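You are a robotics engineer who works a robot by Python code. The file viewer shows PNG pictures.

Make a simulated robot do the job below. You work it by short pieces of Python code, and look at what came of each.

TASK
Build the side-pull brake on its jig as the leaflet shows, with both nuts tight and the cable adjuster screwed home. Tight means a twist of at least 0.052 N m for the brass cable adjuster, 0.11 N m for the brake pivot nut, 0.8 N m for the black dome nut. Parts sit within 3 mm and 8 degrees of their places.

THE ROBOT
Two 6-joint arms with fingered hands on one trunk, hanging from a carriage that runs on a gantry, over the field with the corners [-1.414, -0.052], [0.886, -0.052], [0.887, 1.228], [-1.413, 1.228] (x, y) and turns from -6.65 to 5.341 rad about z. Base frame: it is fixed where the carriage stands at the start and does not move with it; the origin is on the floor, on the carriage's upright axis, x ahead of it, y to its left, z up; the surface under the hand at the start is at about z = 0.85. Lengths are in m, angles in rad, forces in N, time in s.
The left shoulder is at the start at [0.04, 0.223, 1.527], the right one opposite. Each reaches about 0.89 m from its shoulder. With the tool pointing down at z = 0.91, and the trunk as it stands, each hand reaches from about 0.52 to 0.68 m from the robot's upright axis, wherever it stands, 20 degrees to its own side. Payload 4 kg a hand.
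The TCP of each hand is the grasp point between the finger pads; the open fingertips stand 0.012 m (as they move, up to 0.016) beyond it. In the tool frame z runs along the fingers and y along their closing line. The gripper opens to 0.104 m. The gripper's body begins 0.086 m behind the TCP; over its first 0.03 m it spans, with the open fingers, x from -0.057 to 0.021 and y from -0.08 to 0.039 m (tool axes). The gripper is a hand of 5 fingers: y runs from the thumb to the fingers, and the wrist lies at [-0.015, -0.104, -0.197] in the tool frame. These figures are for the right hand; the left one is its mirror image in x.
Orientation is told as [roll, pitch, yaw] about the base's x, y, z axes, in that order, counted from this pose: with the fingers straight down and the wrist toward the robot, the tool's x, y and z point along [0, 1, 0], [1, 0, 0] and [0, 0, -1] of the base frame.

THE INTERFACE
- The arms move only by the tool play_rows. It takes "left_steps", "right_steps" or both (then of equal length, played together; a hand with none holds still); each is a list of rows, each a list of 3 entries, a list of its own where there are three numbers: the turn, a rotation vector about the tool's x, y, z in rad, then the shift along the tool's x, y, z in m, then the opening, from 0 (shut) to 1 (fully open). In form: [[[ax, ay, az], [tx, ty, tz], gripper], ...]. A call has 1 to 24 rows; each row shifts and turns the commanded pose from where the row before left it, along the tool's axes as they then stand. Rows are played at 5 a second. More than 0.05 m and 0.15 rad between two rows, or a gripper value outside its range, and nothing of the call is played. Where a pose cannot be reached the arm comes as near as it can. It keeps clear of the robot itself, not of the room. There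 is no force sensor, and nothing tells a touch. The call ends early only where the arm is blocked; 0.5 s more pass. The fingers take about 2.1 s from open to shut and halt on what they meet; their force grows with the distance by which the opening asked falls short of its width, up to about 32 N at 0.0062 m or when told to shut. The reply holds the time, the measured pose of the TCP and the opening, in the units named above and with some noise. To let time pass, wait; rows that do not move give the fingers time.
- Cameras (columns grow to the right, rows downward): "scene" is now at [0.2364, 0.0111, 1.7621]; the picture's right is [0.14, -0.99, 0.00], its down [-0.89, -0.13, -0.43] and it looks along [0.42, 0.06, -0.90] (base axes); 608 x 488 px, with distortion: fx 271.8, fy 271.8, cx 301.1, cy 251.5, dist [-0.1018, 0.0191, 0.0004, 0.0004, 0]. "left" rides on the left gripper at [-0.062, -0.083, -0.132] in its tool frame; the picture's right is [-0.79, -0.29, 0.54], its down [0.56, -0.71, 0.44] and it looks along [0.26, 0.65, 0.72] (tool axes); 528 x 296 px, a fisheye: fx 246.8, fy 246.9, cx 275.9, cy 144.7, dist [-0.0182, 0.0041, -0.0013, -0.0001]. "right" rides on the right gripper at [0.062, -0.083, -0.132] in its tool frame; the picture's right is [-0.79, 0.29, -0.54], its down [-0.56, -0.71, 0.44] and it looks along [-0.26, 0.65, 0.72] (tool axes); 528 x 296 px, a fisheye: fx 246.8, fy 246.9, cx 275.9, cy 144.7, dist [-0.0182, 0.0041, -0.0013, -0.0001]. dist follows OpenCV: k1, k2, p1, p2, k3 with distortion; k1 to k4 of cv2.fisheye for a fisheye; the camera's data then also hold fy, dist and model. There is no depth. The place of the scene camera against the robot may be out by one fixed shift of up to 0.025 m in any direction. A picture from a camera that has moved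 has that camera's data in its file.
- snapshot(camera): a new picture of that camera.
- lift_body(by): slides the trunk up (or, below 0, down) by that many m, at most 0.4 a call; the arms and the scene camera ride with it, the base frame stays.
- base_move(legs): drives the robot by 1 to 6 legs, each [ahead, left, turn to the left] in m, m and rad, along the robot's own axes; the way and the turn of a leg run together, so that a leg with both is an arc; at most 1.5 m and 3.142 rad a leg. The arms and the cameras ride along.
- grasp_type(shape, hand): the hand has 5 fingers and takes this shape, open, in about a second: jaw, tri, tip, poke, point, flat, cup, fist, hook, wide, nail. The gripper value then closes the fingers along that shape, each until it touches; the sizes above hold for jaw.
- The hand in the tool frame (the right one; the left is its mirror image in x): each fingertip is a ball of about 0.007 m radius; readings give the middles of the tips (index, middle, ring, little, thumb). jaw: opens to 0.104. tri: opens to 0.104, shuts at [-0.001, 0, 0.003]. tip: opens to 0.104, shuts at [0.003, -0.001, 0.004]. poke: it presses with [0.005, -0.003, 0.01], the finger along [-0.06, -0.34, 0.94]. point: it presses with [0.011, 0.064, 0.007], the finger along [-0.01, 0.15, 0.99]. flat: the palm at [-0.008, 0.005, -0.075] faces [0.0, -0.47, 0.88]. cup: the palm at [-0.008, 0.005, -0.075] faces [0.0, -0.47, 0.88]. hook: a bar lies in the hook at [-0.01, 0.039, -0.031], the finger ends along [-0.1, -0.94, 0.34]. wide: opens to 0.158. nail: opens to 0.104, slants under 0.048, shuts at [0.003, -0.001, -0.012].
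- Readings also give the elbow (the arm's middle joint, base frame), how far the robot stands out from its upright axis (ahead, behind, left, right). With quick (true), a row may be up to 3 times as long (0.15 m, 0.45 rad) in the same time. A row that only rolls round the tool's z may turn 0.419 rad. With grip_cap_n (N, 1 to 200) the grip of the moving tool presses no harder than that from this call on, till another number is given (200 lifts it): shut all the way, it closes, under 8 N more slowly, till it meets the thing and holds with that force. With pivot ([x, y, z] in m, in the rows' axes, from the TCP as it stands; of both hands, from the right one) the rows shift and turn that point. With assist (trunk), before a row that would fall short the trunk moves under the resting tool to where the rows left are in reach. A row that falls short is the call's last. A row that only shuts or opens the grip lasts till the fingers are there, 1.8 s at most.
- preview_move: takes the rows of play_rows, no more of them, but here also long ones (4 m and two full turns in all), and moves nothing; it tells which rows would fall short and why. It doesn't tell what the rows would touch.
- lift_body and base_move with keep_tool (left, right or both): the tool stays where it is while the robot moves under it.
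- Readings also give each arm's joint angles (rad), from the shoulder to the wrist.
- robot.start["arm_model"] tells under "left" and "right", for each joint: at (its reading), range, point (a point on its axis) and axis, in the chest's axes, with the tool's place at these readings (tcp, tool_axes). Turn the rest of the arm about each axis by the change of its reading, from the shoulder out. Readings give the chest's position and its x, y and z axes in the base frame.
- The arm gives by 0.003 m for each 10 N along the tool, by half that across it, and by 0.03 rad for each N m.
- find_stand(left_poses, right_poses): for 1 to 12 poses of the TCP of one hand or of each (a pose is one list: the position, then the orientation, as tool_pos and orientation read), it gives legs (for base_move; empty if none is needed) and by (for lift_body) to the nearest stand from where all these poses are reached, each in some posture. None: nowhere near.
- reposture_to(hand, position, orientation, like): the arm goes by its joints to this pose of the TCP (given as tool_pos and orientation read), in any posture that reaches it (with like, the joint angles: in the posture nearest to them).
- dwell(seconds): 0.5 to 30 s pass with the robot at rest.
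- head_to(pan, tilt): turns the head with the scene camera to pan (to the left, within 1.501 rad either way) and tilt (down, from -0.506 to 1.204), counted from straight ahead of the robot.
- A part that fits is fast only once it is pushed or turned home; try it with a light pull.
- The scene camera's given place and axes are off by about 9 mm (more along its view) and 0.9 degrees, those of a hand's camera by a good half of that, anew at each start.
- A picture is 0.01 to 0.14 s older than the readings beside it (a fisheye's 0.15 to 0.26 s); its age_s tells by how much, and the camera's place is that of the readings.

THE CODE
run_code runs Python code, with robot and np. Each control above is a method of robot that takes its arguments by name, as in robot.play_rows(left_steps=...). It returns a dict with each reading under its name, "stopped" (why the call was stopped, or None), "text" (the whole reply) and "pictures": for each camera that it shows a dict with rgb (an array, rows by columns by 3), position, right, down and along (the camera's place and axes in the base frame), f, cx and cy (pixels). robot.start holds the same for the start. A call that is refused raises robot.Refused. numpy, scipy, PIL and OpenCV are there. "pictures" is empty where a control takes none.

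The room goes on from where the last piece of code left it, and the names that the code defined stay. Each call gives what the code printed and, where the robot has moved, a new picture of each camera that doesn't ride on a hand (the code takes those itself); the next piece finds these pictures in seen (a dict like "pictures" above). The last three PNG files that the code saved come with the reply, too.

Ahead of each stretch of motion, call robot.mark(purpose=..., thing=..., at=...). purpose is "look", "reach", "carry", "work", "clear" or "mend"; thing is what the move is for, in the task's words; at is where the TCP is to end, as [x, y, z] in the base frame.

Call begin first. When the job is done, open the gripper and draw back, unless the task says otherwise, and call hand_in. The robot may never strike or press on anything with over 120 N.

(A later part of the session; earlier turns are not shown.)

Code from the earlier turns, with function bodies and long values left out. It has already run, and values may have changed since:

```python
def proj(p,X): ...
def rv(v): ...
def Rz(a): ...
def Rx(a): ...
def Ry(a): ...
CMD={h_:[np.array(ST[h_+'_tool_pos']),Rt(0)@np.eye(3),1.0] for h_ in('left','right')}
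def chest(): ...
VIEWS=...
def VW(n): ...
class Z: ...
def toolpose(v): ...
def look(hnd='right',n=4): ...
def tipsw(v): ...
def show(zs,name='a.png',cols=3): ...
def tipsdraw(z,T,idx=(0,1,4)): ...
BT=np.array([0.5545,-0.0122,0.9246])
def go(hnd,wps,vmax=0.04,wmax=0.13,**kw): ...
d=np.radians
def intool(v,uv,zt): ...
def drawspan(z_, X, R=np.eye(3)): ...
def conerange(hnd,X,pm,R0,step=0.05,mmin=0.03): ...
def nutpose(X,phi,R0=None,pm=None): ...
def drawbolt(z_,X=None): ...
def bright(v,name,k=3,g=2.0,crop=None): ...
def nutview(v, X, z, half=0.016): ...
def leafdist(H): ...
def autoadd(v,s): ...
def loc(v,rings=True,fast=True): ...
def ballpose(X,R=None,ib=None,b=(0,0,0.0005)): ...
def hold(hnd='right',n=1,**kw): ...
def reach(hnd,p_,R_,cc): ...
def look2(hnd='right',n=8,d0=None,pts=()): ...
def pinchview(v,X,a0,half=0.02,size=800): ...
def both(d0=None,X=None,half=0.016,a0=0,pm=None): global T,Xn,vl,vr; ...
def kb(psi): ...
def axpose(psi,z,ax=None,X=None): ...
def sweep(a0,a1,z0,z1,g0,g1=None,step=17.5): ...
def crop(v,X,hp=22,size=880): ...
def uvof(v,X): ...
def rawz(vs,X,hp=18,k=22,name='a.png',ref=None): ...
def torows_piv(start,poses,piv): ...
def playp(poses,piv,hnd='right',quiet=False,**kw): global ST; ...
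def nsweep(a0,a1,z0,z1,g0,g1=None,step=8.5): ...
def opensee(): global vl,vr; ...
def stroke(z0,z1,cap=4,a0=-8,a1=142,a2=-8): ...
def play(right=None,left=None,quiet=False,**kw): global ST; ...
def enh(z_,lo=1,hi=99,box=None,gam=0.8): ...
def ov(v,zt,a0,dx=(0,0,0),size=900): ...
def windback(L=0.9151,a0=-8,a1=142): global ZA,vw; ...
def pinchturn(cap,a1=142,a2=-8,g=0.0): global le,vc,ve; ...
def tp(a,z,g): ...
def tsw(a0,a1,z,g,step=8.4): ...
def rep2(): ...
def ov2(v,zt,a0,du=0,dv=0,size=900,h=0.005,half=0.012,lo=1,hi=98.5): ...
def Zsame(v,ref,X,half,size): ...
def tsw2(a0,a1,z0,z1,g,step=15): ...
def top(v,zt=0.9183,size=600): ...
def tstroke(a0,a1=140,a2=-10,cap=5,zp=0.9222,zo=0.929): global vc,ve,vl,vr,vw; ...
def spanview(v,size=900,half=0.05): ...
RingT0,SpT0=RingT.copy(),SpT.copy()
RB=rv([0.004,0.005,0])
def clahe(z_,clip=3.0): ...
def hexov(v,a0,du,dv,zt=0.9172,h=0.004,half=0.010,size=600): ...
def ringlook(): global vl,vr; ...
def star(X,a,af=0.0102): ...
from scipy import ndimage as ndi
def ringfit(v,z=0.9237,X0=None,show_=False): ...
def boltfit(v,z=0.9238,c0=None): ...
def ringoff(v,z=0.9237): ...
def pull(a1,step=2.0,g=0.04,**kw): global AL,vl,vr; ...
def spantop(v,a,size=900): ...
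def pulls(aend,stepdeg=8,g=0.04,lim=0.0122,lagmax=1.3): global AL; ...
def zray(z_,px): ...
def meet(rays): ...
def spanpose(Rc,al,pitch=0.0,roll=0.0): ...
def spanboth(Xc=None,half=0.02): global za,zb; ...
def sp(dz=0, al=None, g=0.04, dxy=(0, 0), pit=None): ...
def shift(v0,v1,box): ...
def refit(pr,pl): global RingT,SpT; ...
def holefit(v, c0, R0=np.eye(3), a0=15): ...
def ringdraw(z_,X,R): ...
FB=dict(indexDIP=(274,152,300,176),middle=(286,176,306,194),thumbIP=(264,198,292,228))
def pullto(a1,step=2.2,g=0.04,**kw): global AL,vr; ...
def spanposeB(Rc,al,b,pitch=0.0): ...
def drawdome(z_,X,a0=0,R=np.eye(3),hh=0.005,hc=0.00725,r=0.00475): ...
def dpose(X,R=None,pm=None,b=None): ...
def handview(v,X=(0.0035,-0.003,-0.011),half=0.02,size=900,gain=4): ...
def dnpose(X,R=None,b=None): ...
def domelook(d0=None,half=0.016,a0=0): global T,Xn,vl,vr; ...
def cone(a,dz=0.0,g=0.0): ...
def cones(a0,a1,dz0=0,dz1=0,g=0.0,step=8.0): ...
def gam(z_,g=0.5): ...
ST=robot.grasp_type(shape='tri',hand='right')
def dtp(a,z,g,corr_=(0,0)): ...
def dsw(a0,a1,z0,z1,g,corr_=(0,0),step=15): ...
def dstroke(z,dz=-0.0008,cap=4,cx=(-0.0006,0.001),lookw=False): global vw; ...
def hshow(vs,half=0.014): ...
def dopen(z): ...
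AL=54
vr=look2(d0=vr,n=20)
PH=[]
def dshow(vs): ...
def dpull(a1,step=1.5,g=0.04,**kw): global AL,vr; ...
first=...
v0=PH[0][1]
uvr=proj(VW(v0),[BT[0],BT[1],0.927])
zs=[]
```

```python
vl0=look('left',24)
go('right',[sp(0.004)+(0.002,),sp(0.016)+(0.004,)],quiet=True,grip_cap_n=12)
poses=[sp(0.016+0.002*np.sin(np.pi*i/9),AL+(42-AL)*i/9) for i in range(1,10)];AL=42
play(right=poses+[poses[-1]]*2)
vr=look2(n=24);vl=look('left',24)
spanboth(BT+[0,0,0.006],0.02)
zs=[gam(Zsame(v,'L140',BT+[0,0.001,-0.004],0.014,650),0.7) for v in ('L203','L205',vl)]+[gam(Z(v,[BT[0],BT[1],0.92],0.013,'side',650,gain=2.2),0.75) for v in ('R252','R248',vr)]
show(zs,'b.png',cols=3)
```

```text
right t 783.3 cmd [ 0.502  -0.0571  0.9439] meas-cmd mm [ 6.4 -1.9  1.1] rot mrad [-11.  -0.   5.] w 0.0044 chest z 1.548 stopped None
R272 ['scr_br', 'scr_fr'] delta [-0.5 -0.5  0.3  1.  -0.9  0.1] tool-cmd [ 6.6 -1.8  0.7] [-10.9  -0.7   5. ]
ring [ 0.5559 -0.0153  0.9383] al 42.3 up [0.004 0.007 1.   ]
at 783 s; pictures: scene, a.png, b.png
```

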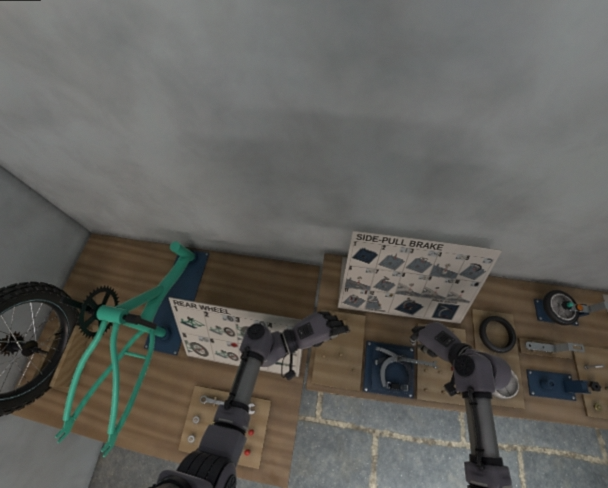

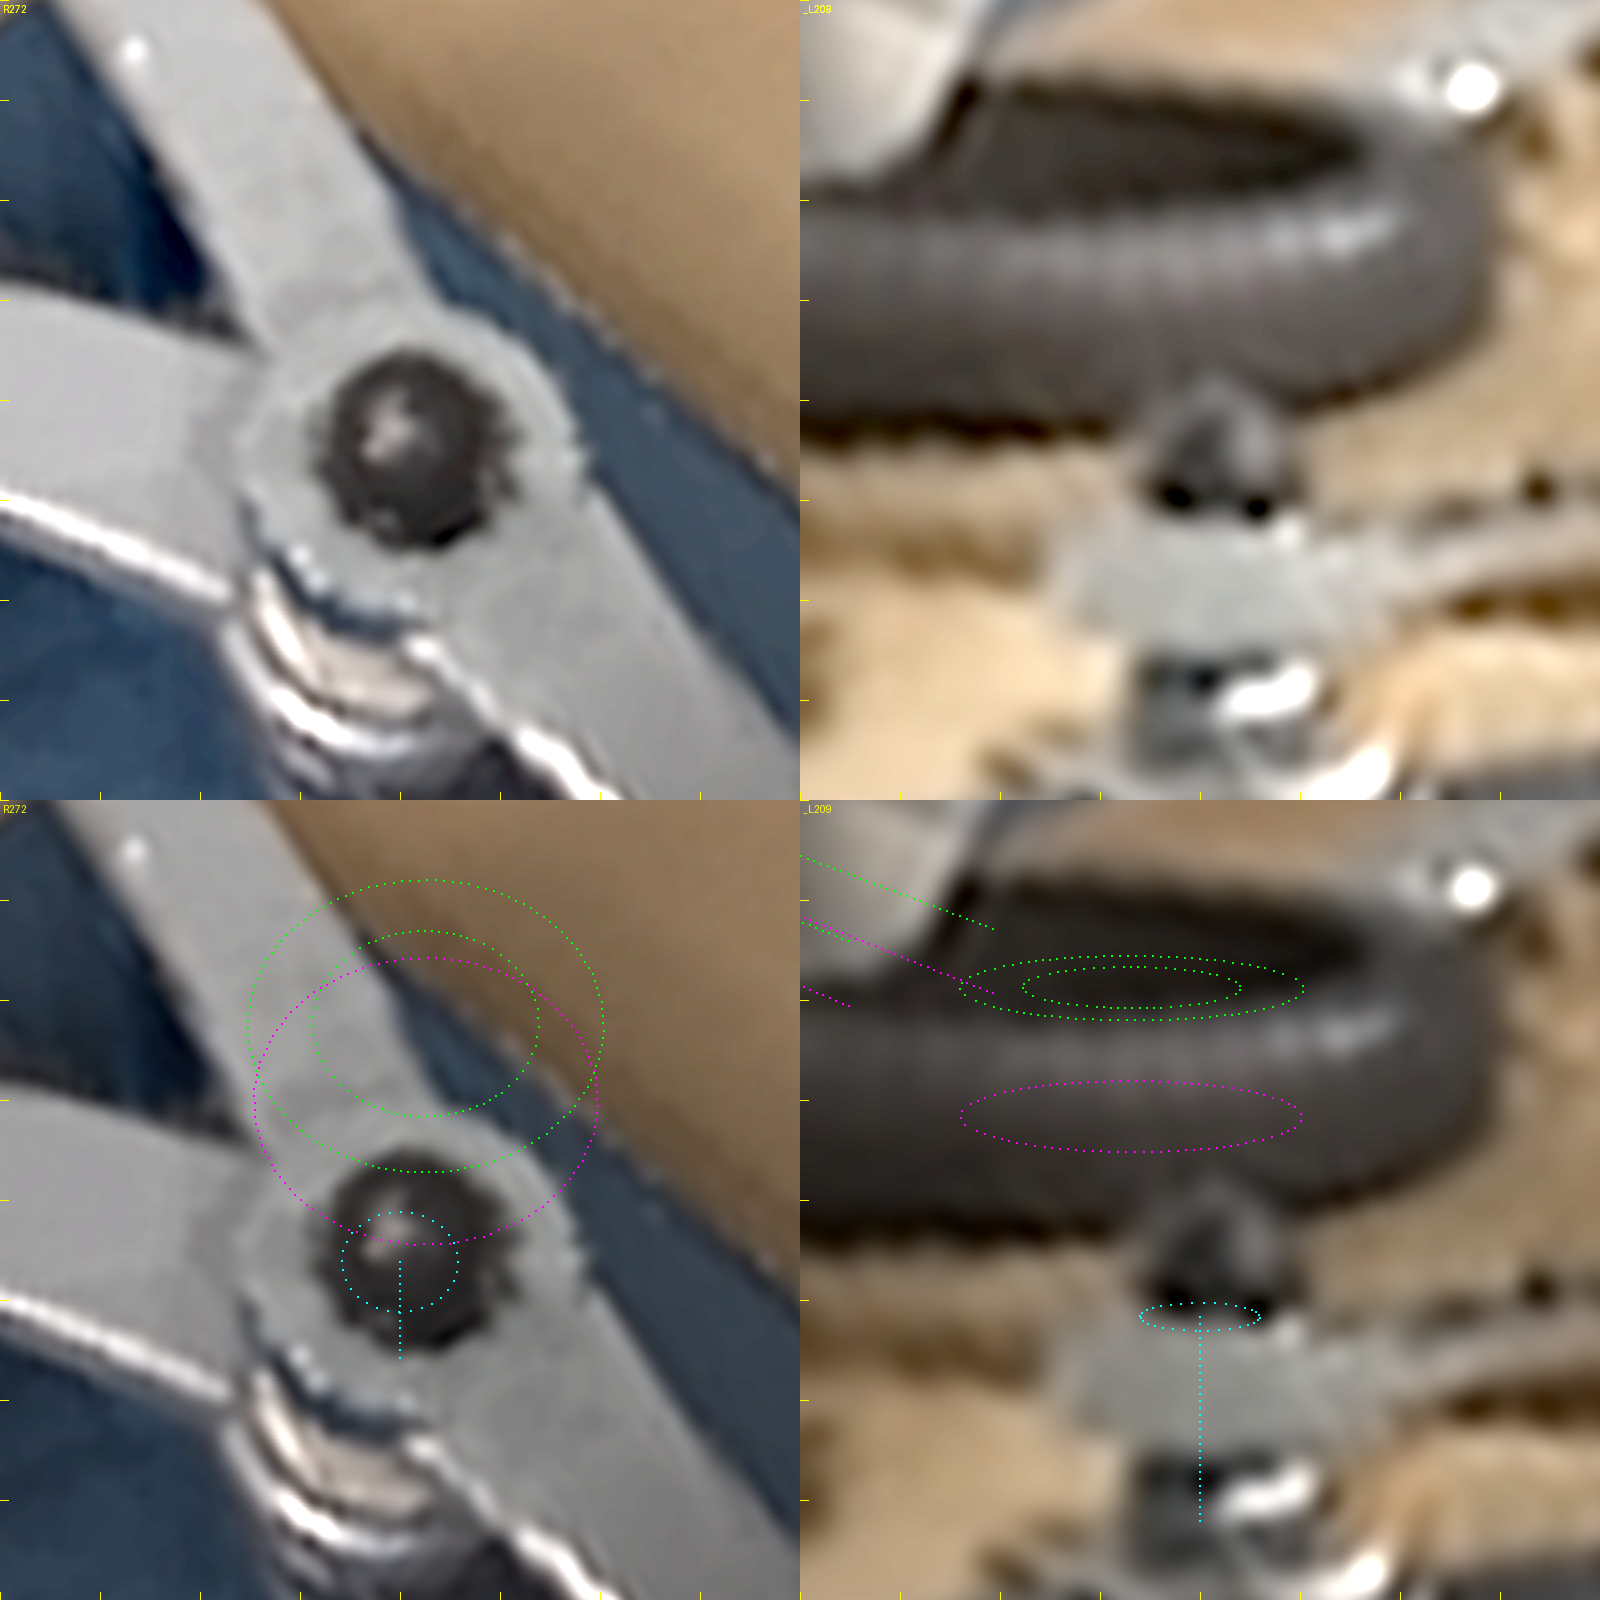

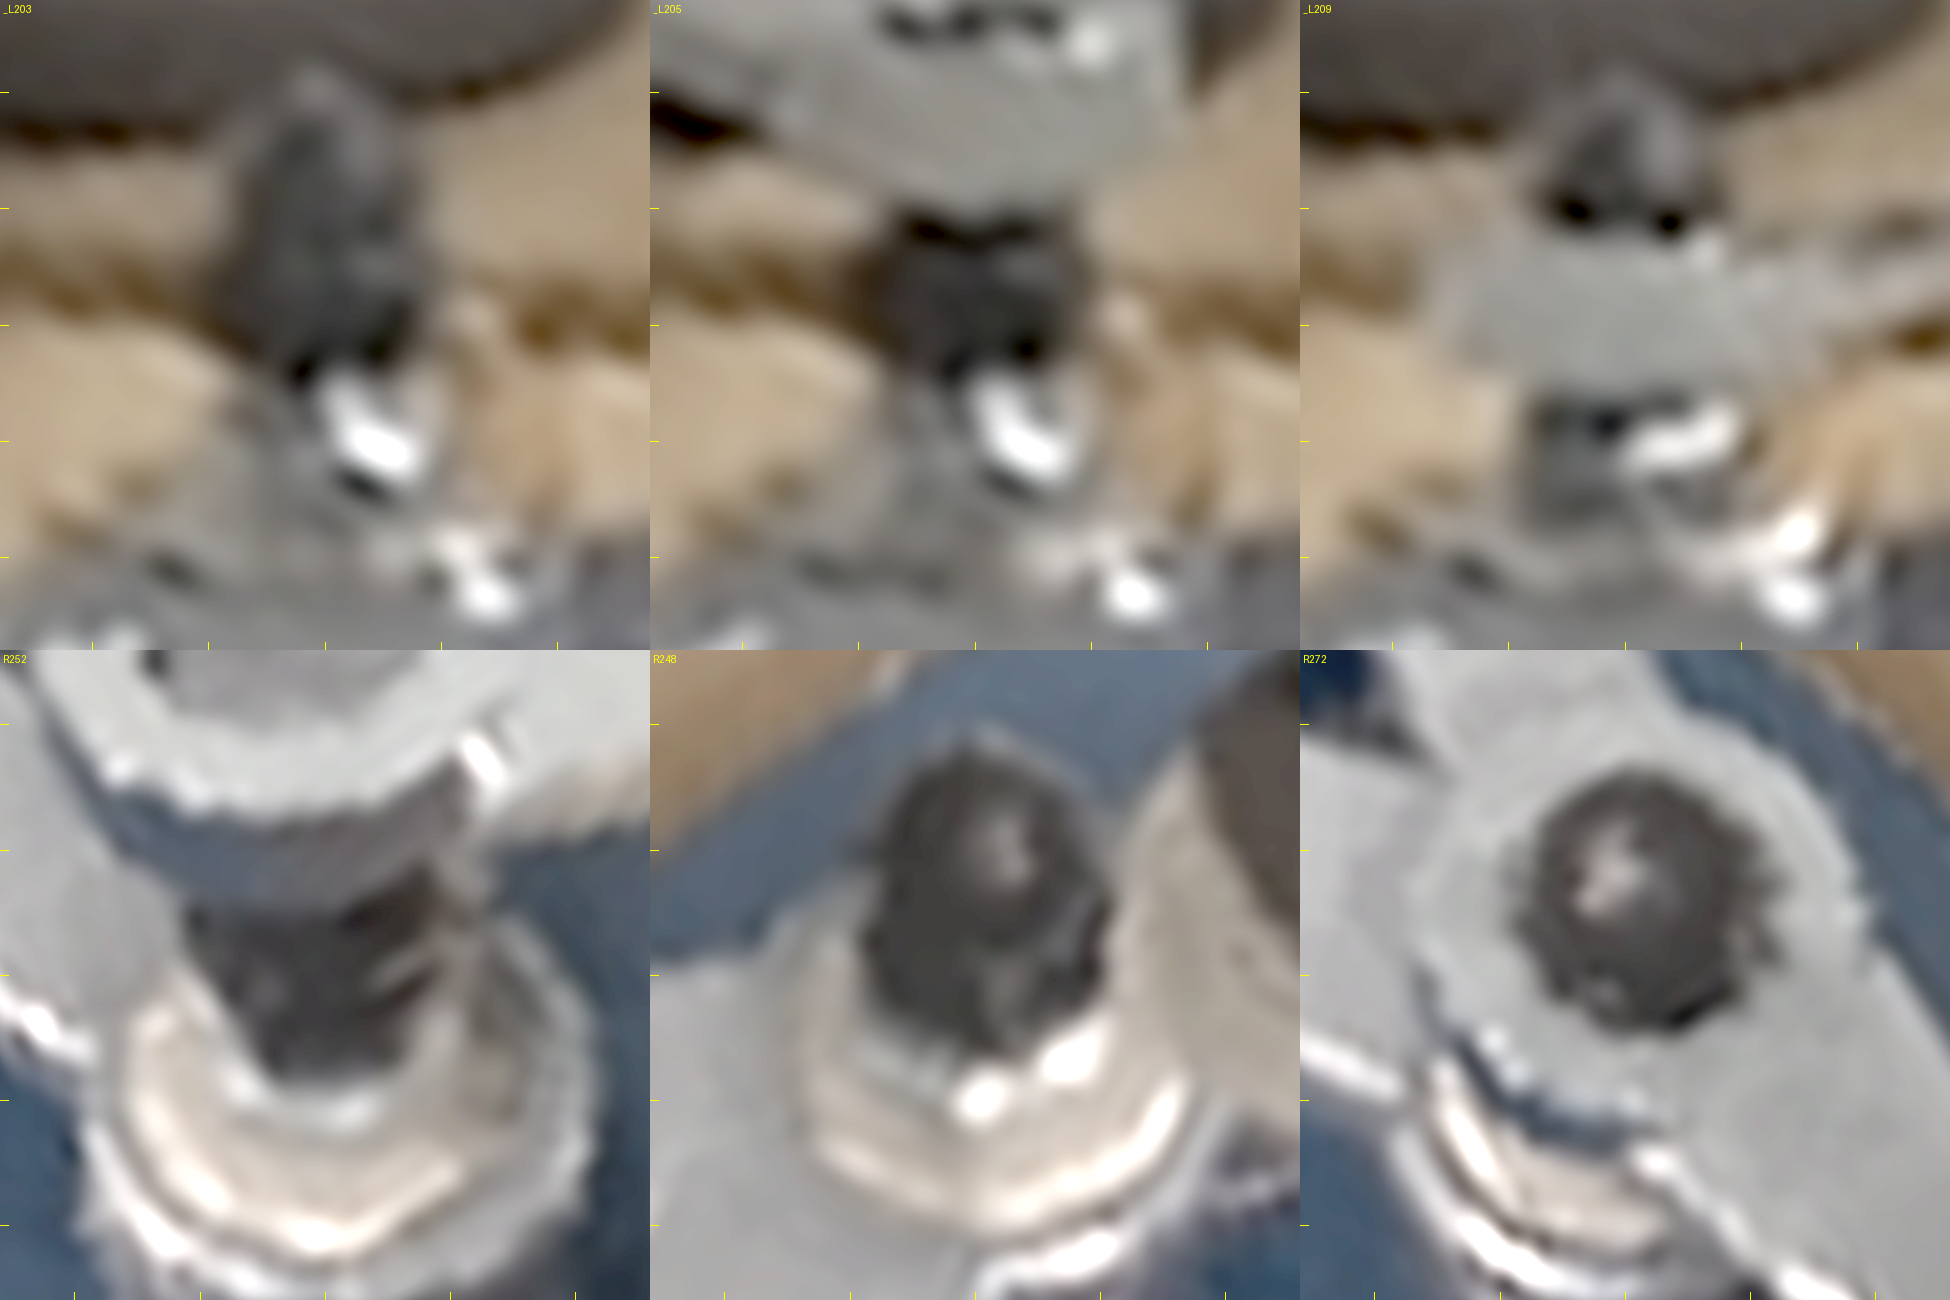

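```python
zs=[gam(Zsame(v,'L140',BT+[0,0.001,-0.006],0.014,490),0.7) for v in ('L206','L207','L208','L209')]
show(zs,'b.png',cols=4)
zs=[Z(vr,[0.51,0.015,0.92],0.085,'top',980),gam(Zsame(vl,'L140',BT+[-0.02,0.03,-0.008],0.06,980),0.8)]
show(zs,cols=2)
print(ST['right_fingertips'])
```

```text
[[0.0056, 0.0092, 0.004], [-0.0095, 0.0086, 0.0037], [-0.0265, -0.007, -0.0545], [-0.0419, -0.0099, -0.062], [-0.0005, -0.0104, 0.0036]]
at 783 s; pictures: b.png, a.png
```

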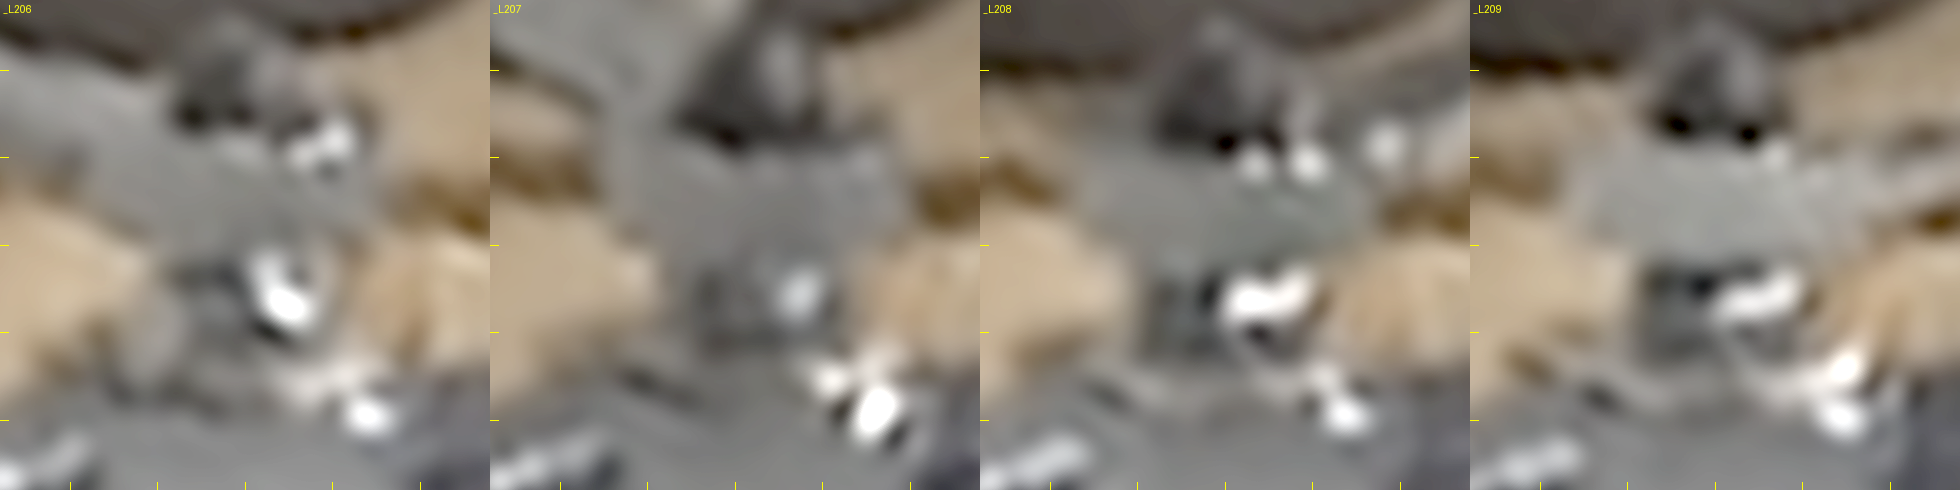

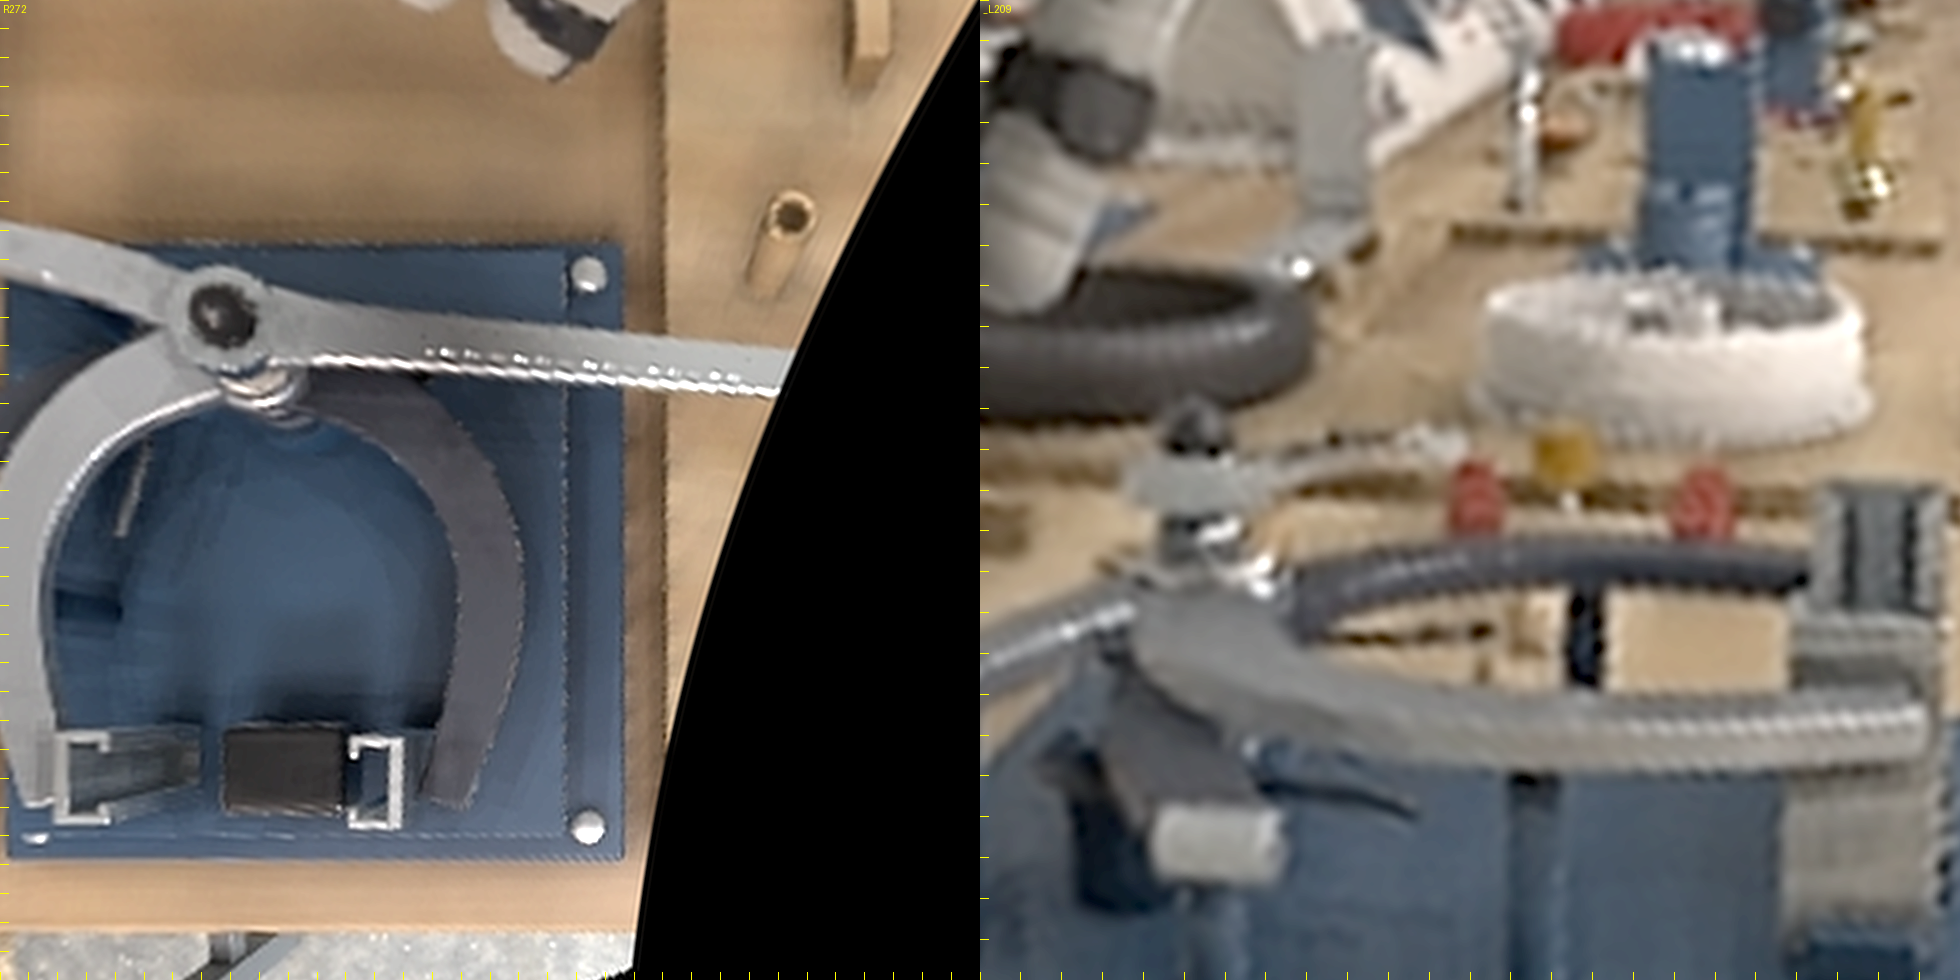

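```python
RingT=np.array([0.0642,0.0022,0.0035]);SpT=SpT0@Rz(d(-2.0))
RCN=np.array([BT[0],BT[1],0.9222])
def spanposeR(Rc,al,pitch,b):
    R=Rz(d(al))@Ry(d(pitch))@SpT.T;return np.array(Rc)-R@RingT-np.array(b),RB@R
BSP=np.array([0.005,-0.002,0.0007])
pg,Rg=spanposeR(RCN,-6,-10,BSP);print(pg,reach('right',pg,Rg,chest()[0]))
robot.mark(purpose='mend',thing='spanner',at=pg.tolist())
go('right',[(pg+[0,0,0.024],Rg,0.22),(None,None,None),(None,None,None)])
vr=look2(n=20);vl=look('left',24)
Rs=Rz(d(-6))@Ry(d(-10))
za=drawspan(Z(vr,RCN+Rs@[-0.045,0,0],0.06,'top',980),RCN,Rs);zb=drawspan(gam(Zsame(vl,'L140',RCN+Rs@[-0.045,0,0],0.035,980),0.8),RCN,Rs);tipsdraw(zb,tipsw(vr))
show([za,zb],cols=2)
```

```text
[ 0.486  -0.0028  0.9141] (np.float64(0.0), np.float64(0.39), np.float64(1.72))
right t 785.2 cmd [ 0.486  -0.0028  0.9381] meas-cmd mm [ 5.2 -2.   0.3] rot mrad [-13.  -4.   3.] w 0.0239 chest z 1.548 stopped None
R273 ['scr_fl'] delta [-0.5  0.8 -0.2 -1.4 -1.1 -0.6] tool-cmd [ 5.2 -1.7  1.5] [-11.7  -5.7   2. ]
at 785 s; pictures: scene, a.png
```

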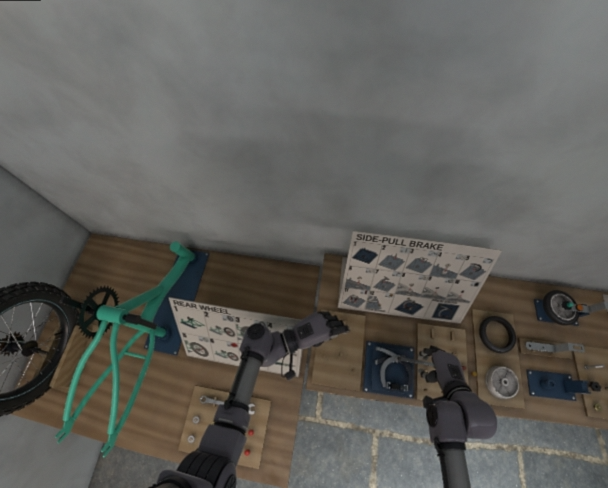

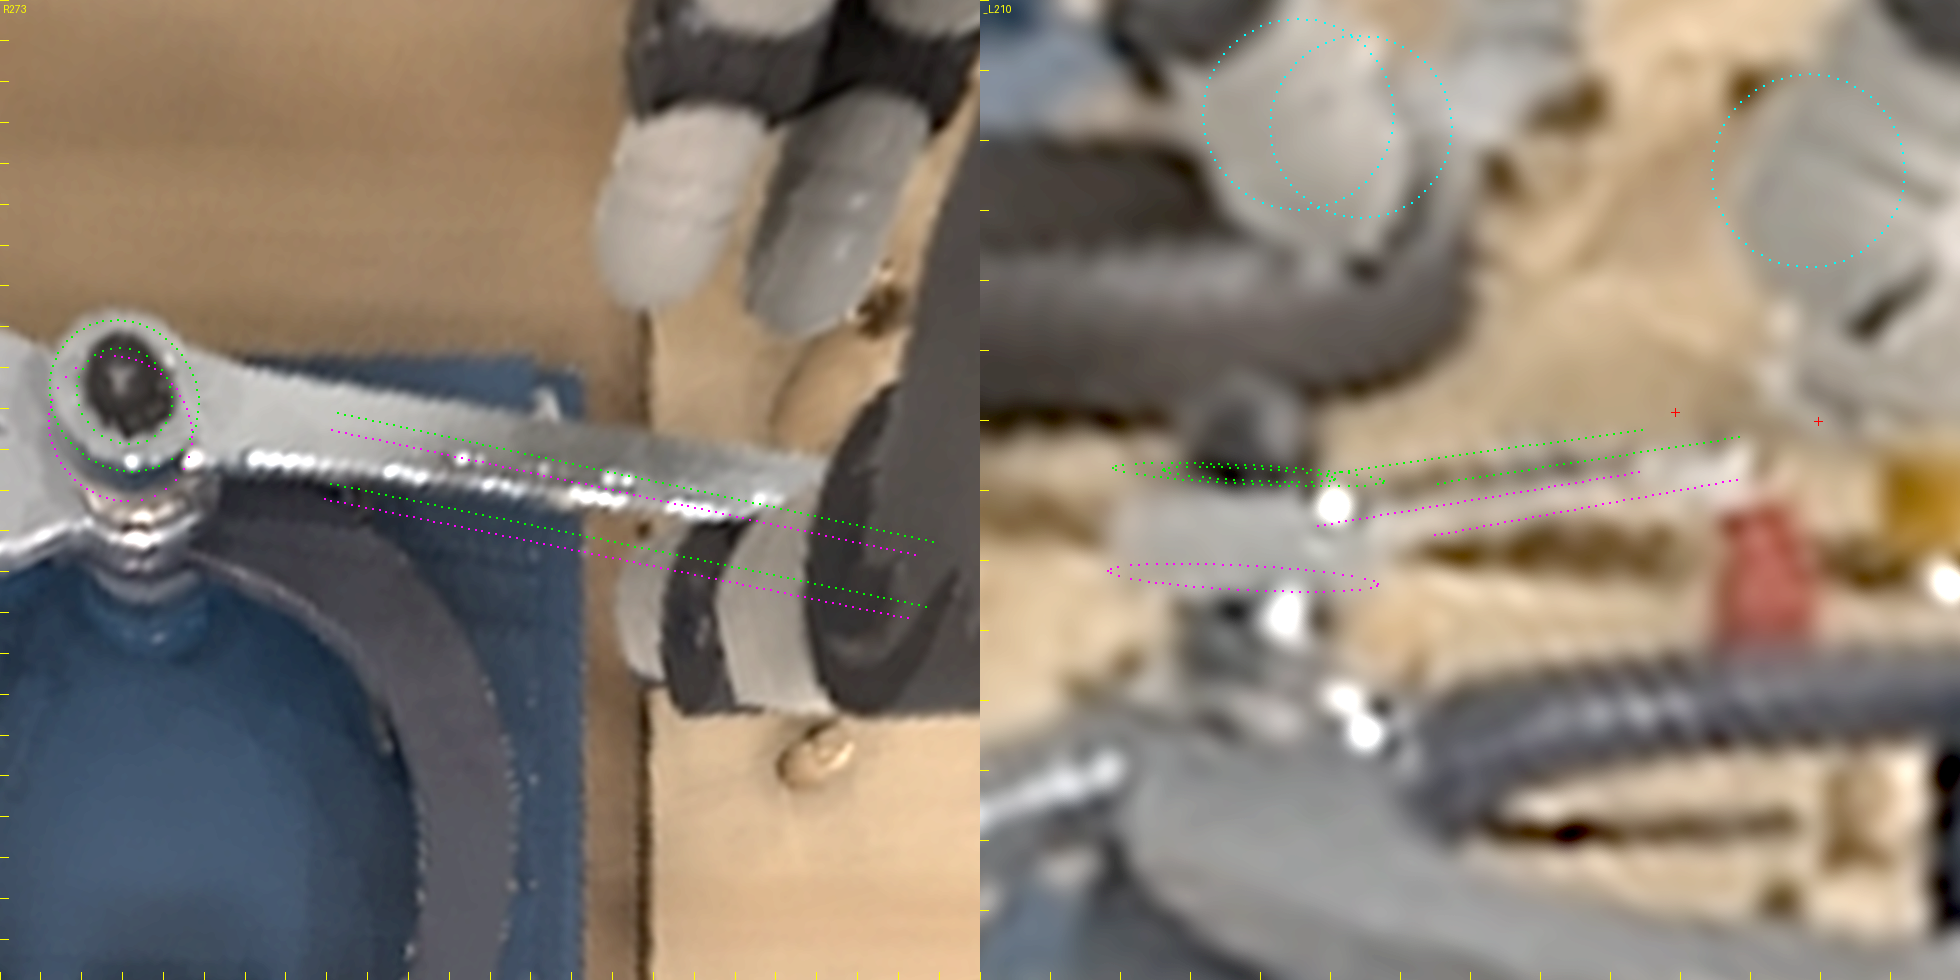

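```python
RCN=np.array([BT[0],BT[1],0.9217]);BSP=np.array([0.0052,-0.0018,0.0012])
pg,Rg=spanposeR(RCN,-2.7,-11.2,BSP)
go('right',[(pg+[0,0,0.012],Rg,0.2,0.006),(pg,Rg,0.18,0.005),(None,None,None),(None,None,None)])
vr=look2(n=20);vl=look('left',24)
Rs=Rz(d(-2.7))@Ry(d(-11.2));pp,RR=toolpose(vr);print('ring in tool',RR.T@(RCN-pp),'handle at grip in tool',RR.T@(RCN+Rs@[-0.066,0,0]-pp))
za=drawspan(Z(vr,RCN+Rs@[-0.045,0,0],0.06,'top',980),RCN,Rs);zb=drawspan(gam(Zsame(vl,'L140',RCN+Rs@[-0.045,0,0],0.028,980),0.8),RCN,Rs);tipsdraw(zb,tipsw(vr));tipsdraw(za,tipsw(vr));zb.dot(RCN+Rs@[-0.066,0,0],(255,255,0))
show([za,zb],cols=2)
```

```text
right t 786.9 cmd [ 0.4857 -0.0067  0.9118] meas-cmd mm [ 4.6 -1.1  0.6] rot mrad [-9. -1.  0.] w 0.0194 chest z 1.548 stopped None
R274 ['scr_fl'] delta [-0.2  0.3 -0.1 -0.5 -0.6 -0.3] tool-cmd [ 4.2 -2.   0.8] [-6.9 -0.5 -3.7]
ring in tool [0.0652 0.0018 0.003 ] handle at grip in tool [-0.0007  0.0003  0.0036]
at 787 s; pictures: scene, a.png
```

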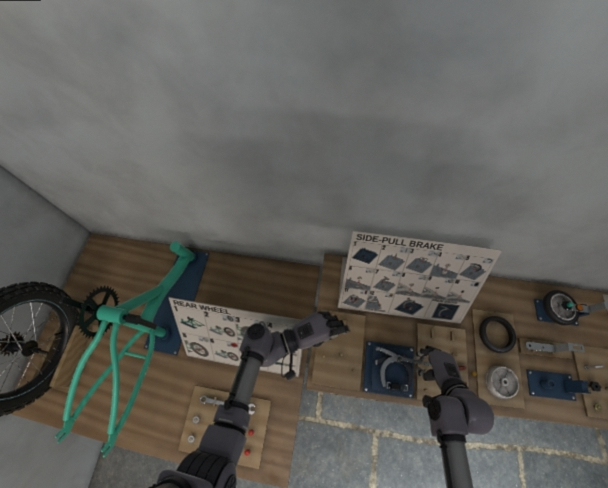

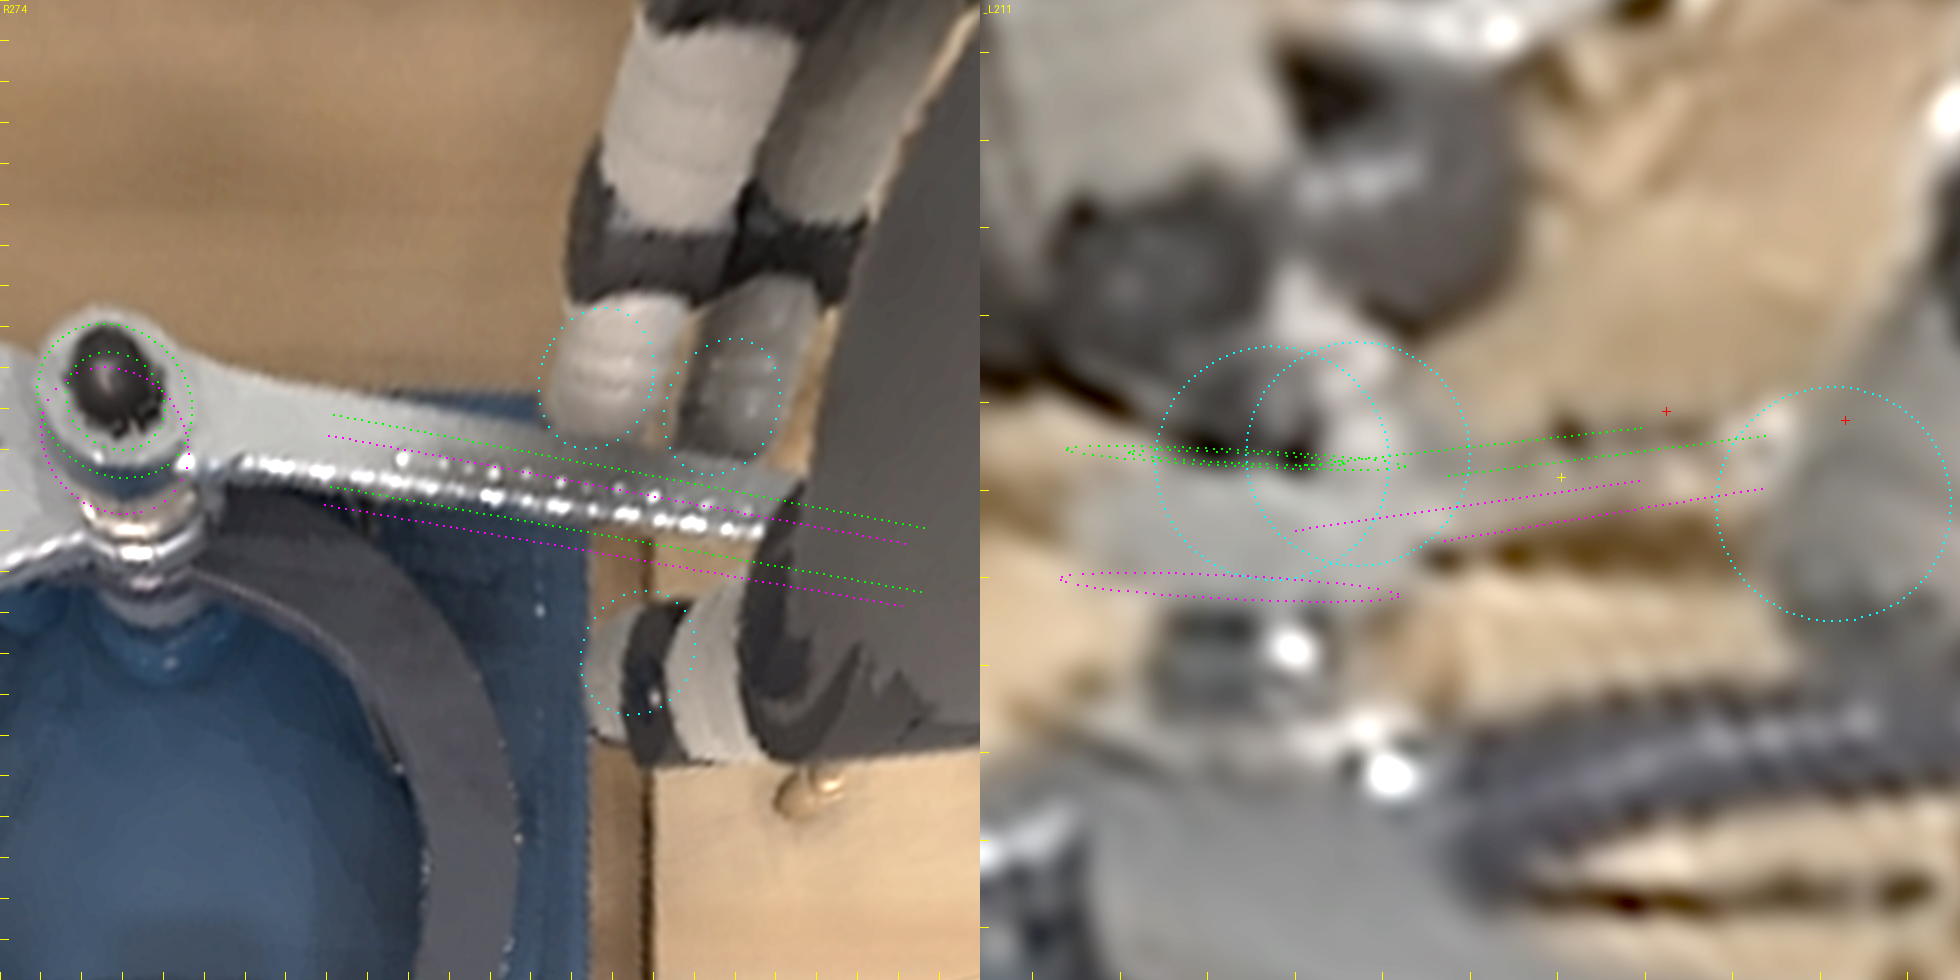

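```python
p0_=CMD['right'][0]+[0,-0.002,0.0006]
go('right',[(p0_,None,0.18),(None,None,0.04)],grip_cap_n=10,quiet=True);rep2()
vg=look2(n=12);pp,RR=toolpose(vg);RingT=RR.T@(RCN-pp);print('ring in tool',RingT)
# level about the ring
Rg=CMD['right'][1];piv=CMD['right'][0]+Rg@RingT;ax=np.array([-np.sin(d(-2.7)),np.cos(d(-2.7)),0])
poses=[(piv-rv(ax*d(t))@Rg@RingT+[0,0,0.0008*t/11.2],rv(ax*d(t))@Rg,0.04) for t in np.linspace(0,11.2,6)[1:]]
play(right=poses+[poses[-1]]*2)
vr=look2(n=20);vl=look('left',24)
spanboth(BT+[0,0,-0.002],0.016)
show([handview('R255',X=(0.03,0,0.004),half=0.05,size=950,gain=2),handview(vr,X=(0.03,0,0.004),half=0.05,size=950,gain=2)],'b.png',cols=2)
```

```text
pos [ 5.  -0.8  0.7] rot [-6.1 -1.9 -3.1] [[0.0064, 0.0079, 0.0015], [-0.01, 0.006, 0.0011], [0.001, -0.0039, -0.0004]]
R275 ['scr_fl'] delta [-0.5  0.3 -0.2 -0.5 -1.1 -0.3] tool-cmd [ 4.4 -2.   0.5] [-6.7 -1.6 -3.3]
ring in tool [ 0.065  -0.0002  0.0032]
right t 791.1 cmd [ 0.4852 -0.0086  0.9259] meas-cmd mm [ 4.6 -1.7  1.9] rot mrad [-6. -1.  7.] w 0.0015 chest z 1.548 stopped None
R276 ['scr_bl', 'scr_fl'] delta [ 0.2  0.6 -1.9 -1.  -1.  -0.4] tool-cmd [ 4.7 -1.6  0.8] [-6.8 -0.7  2.7]
ring [ 0.5548 -0.0114  0.9228] al -2.6 up [0.004 0.003 1.   ]
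at 791 s; pictures: scene, a.png, b.png
```

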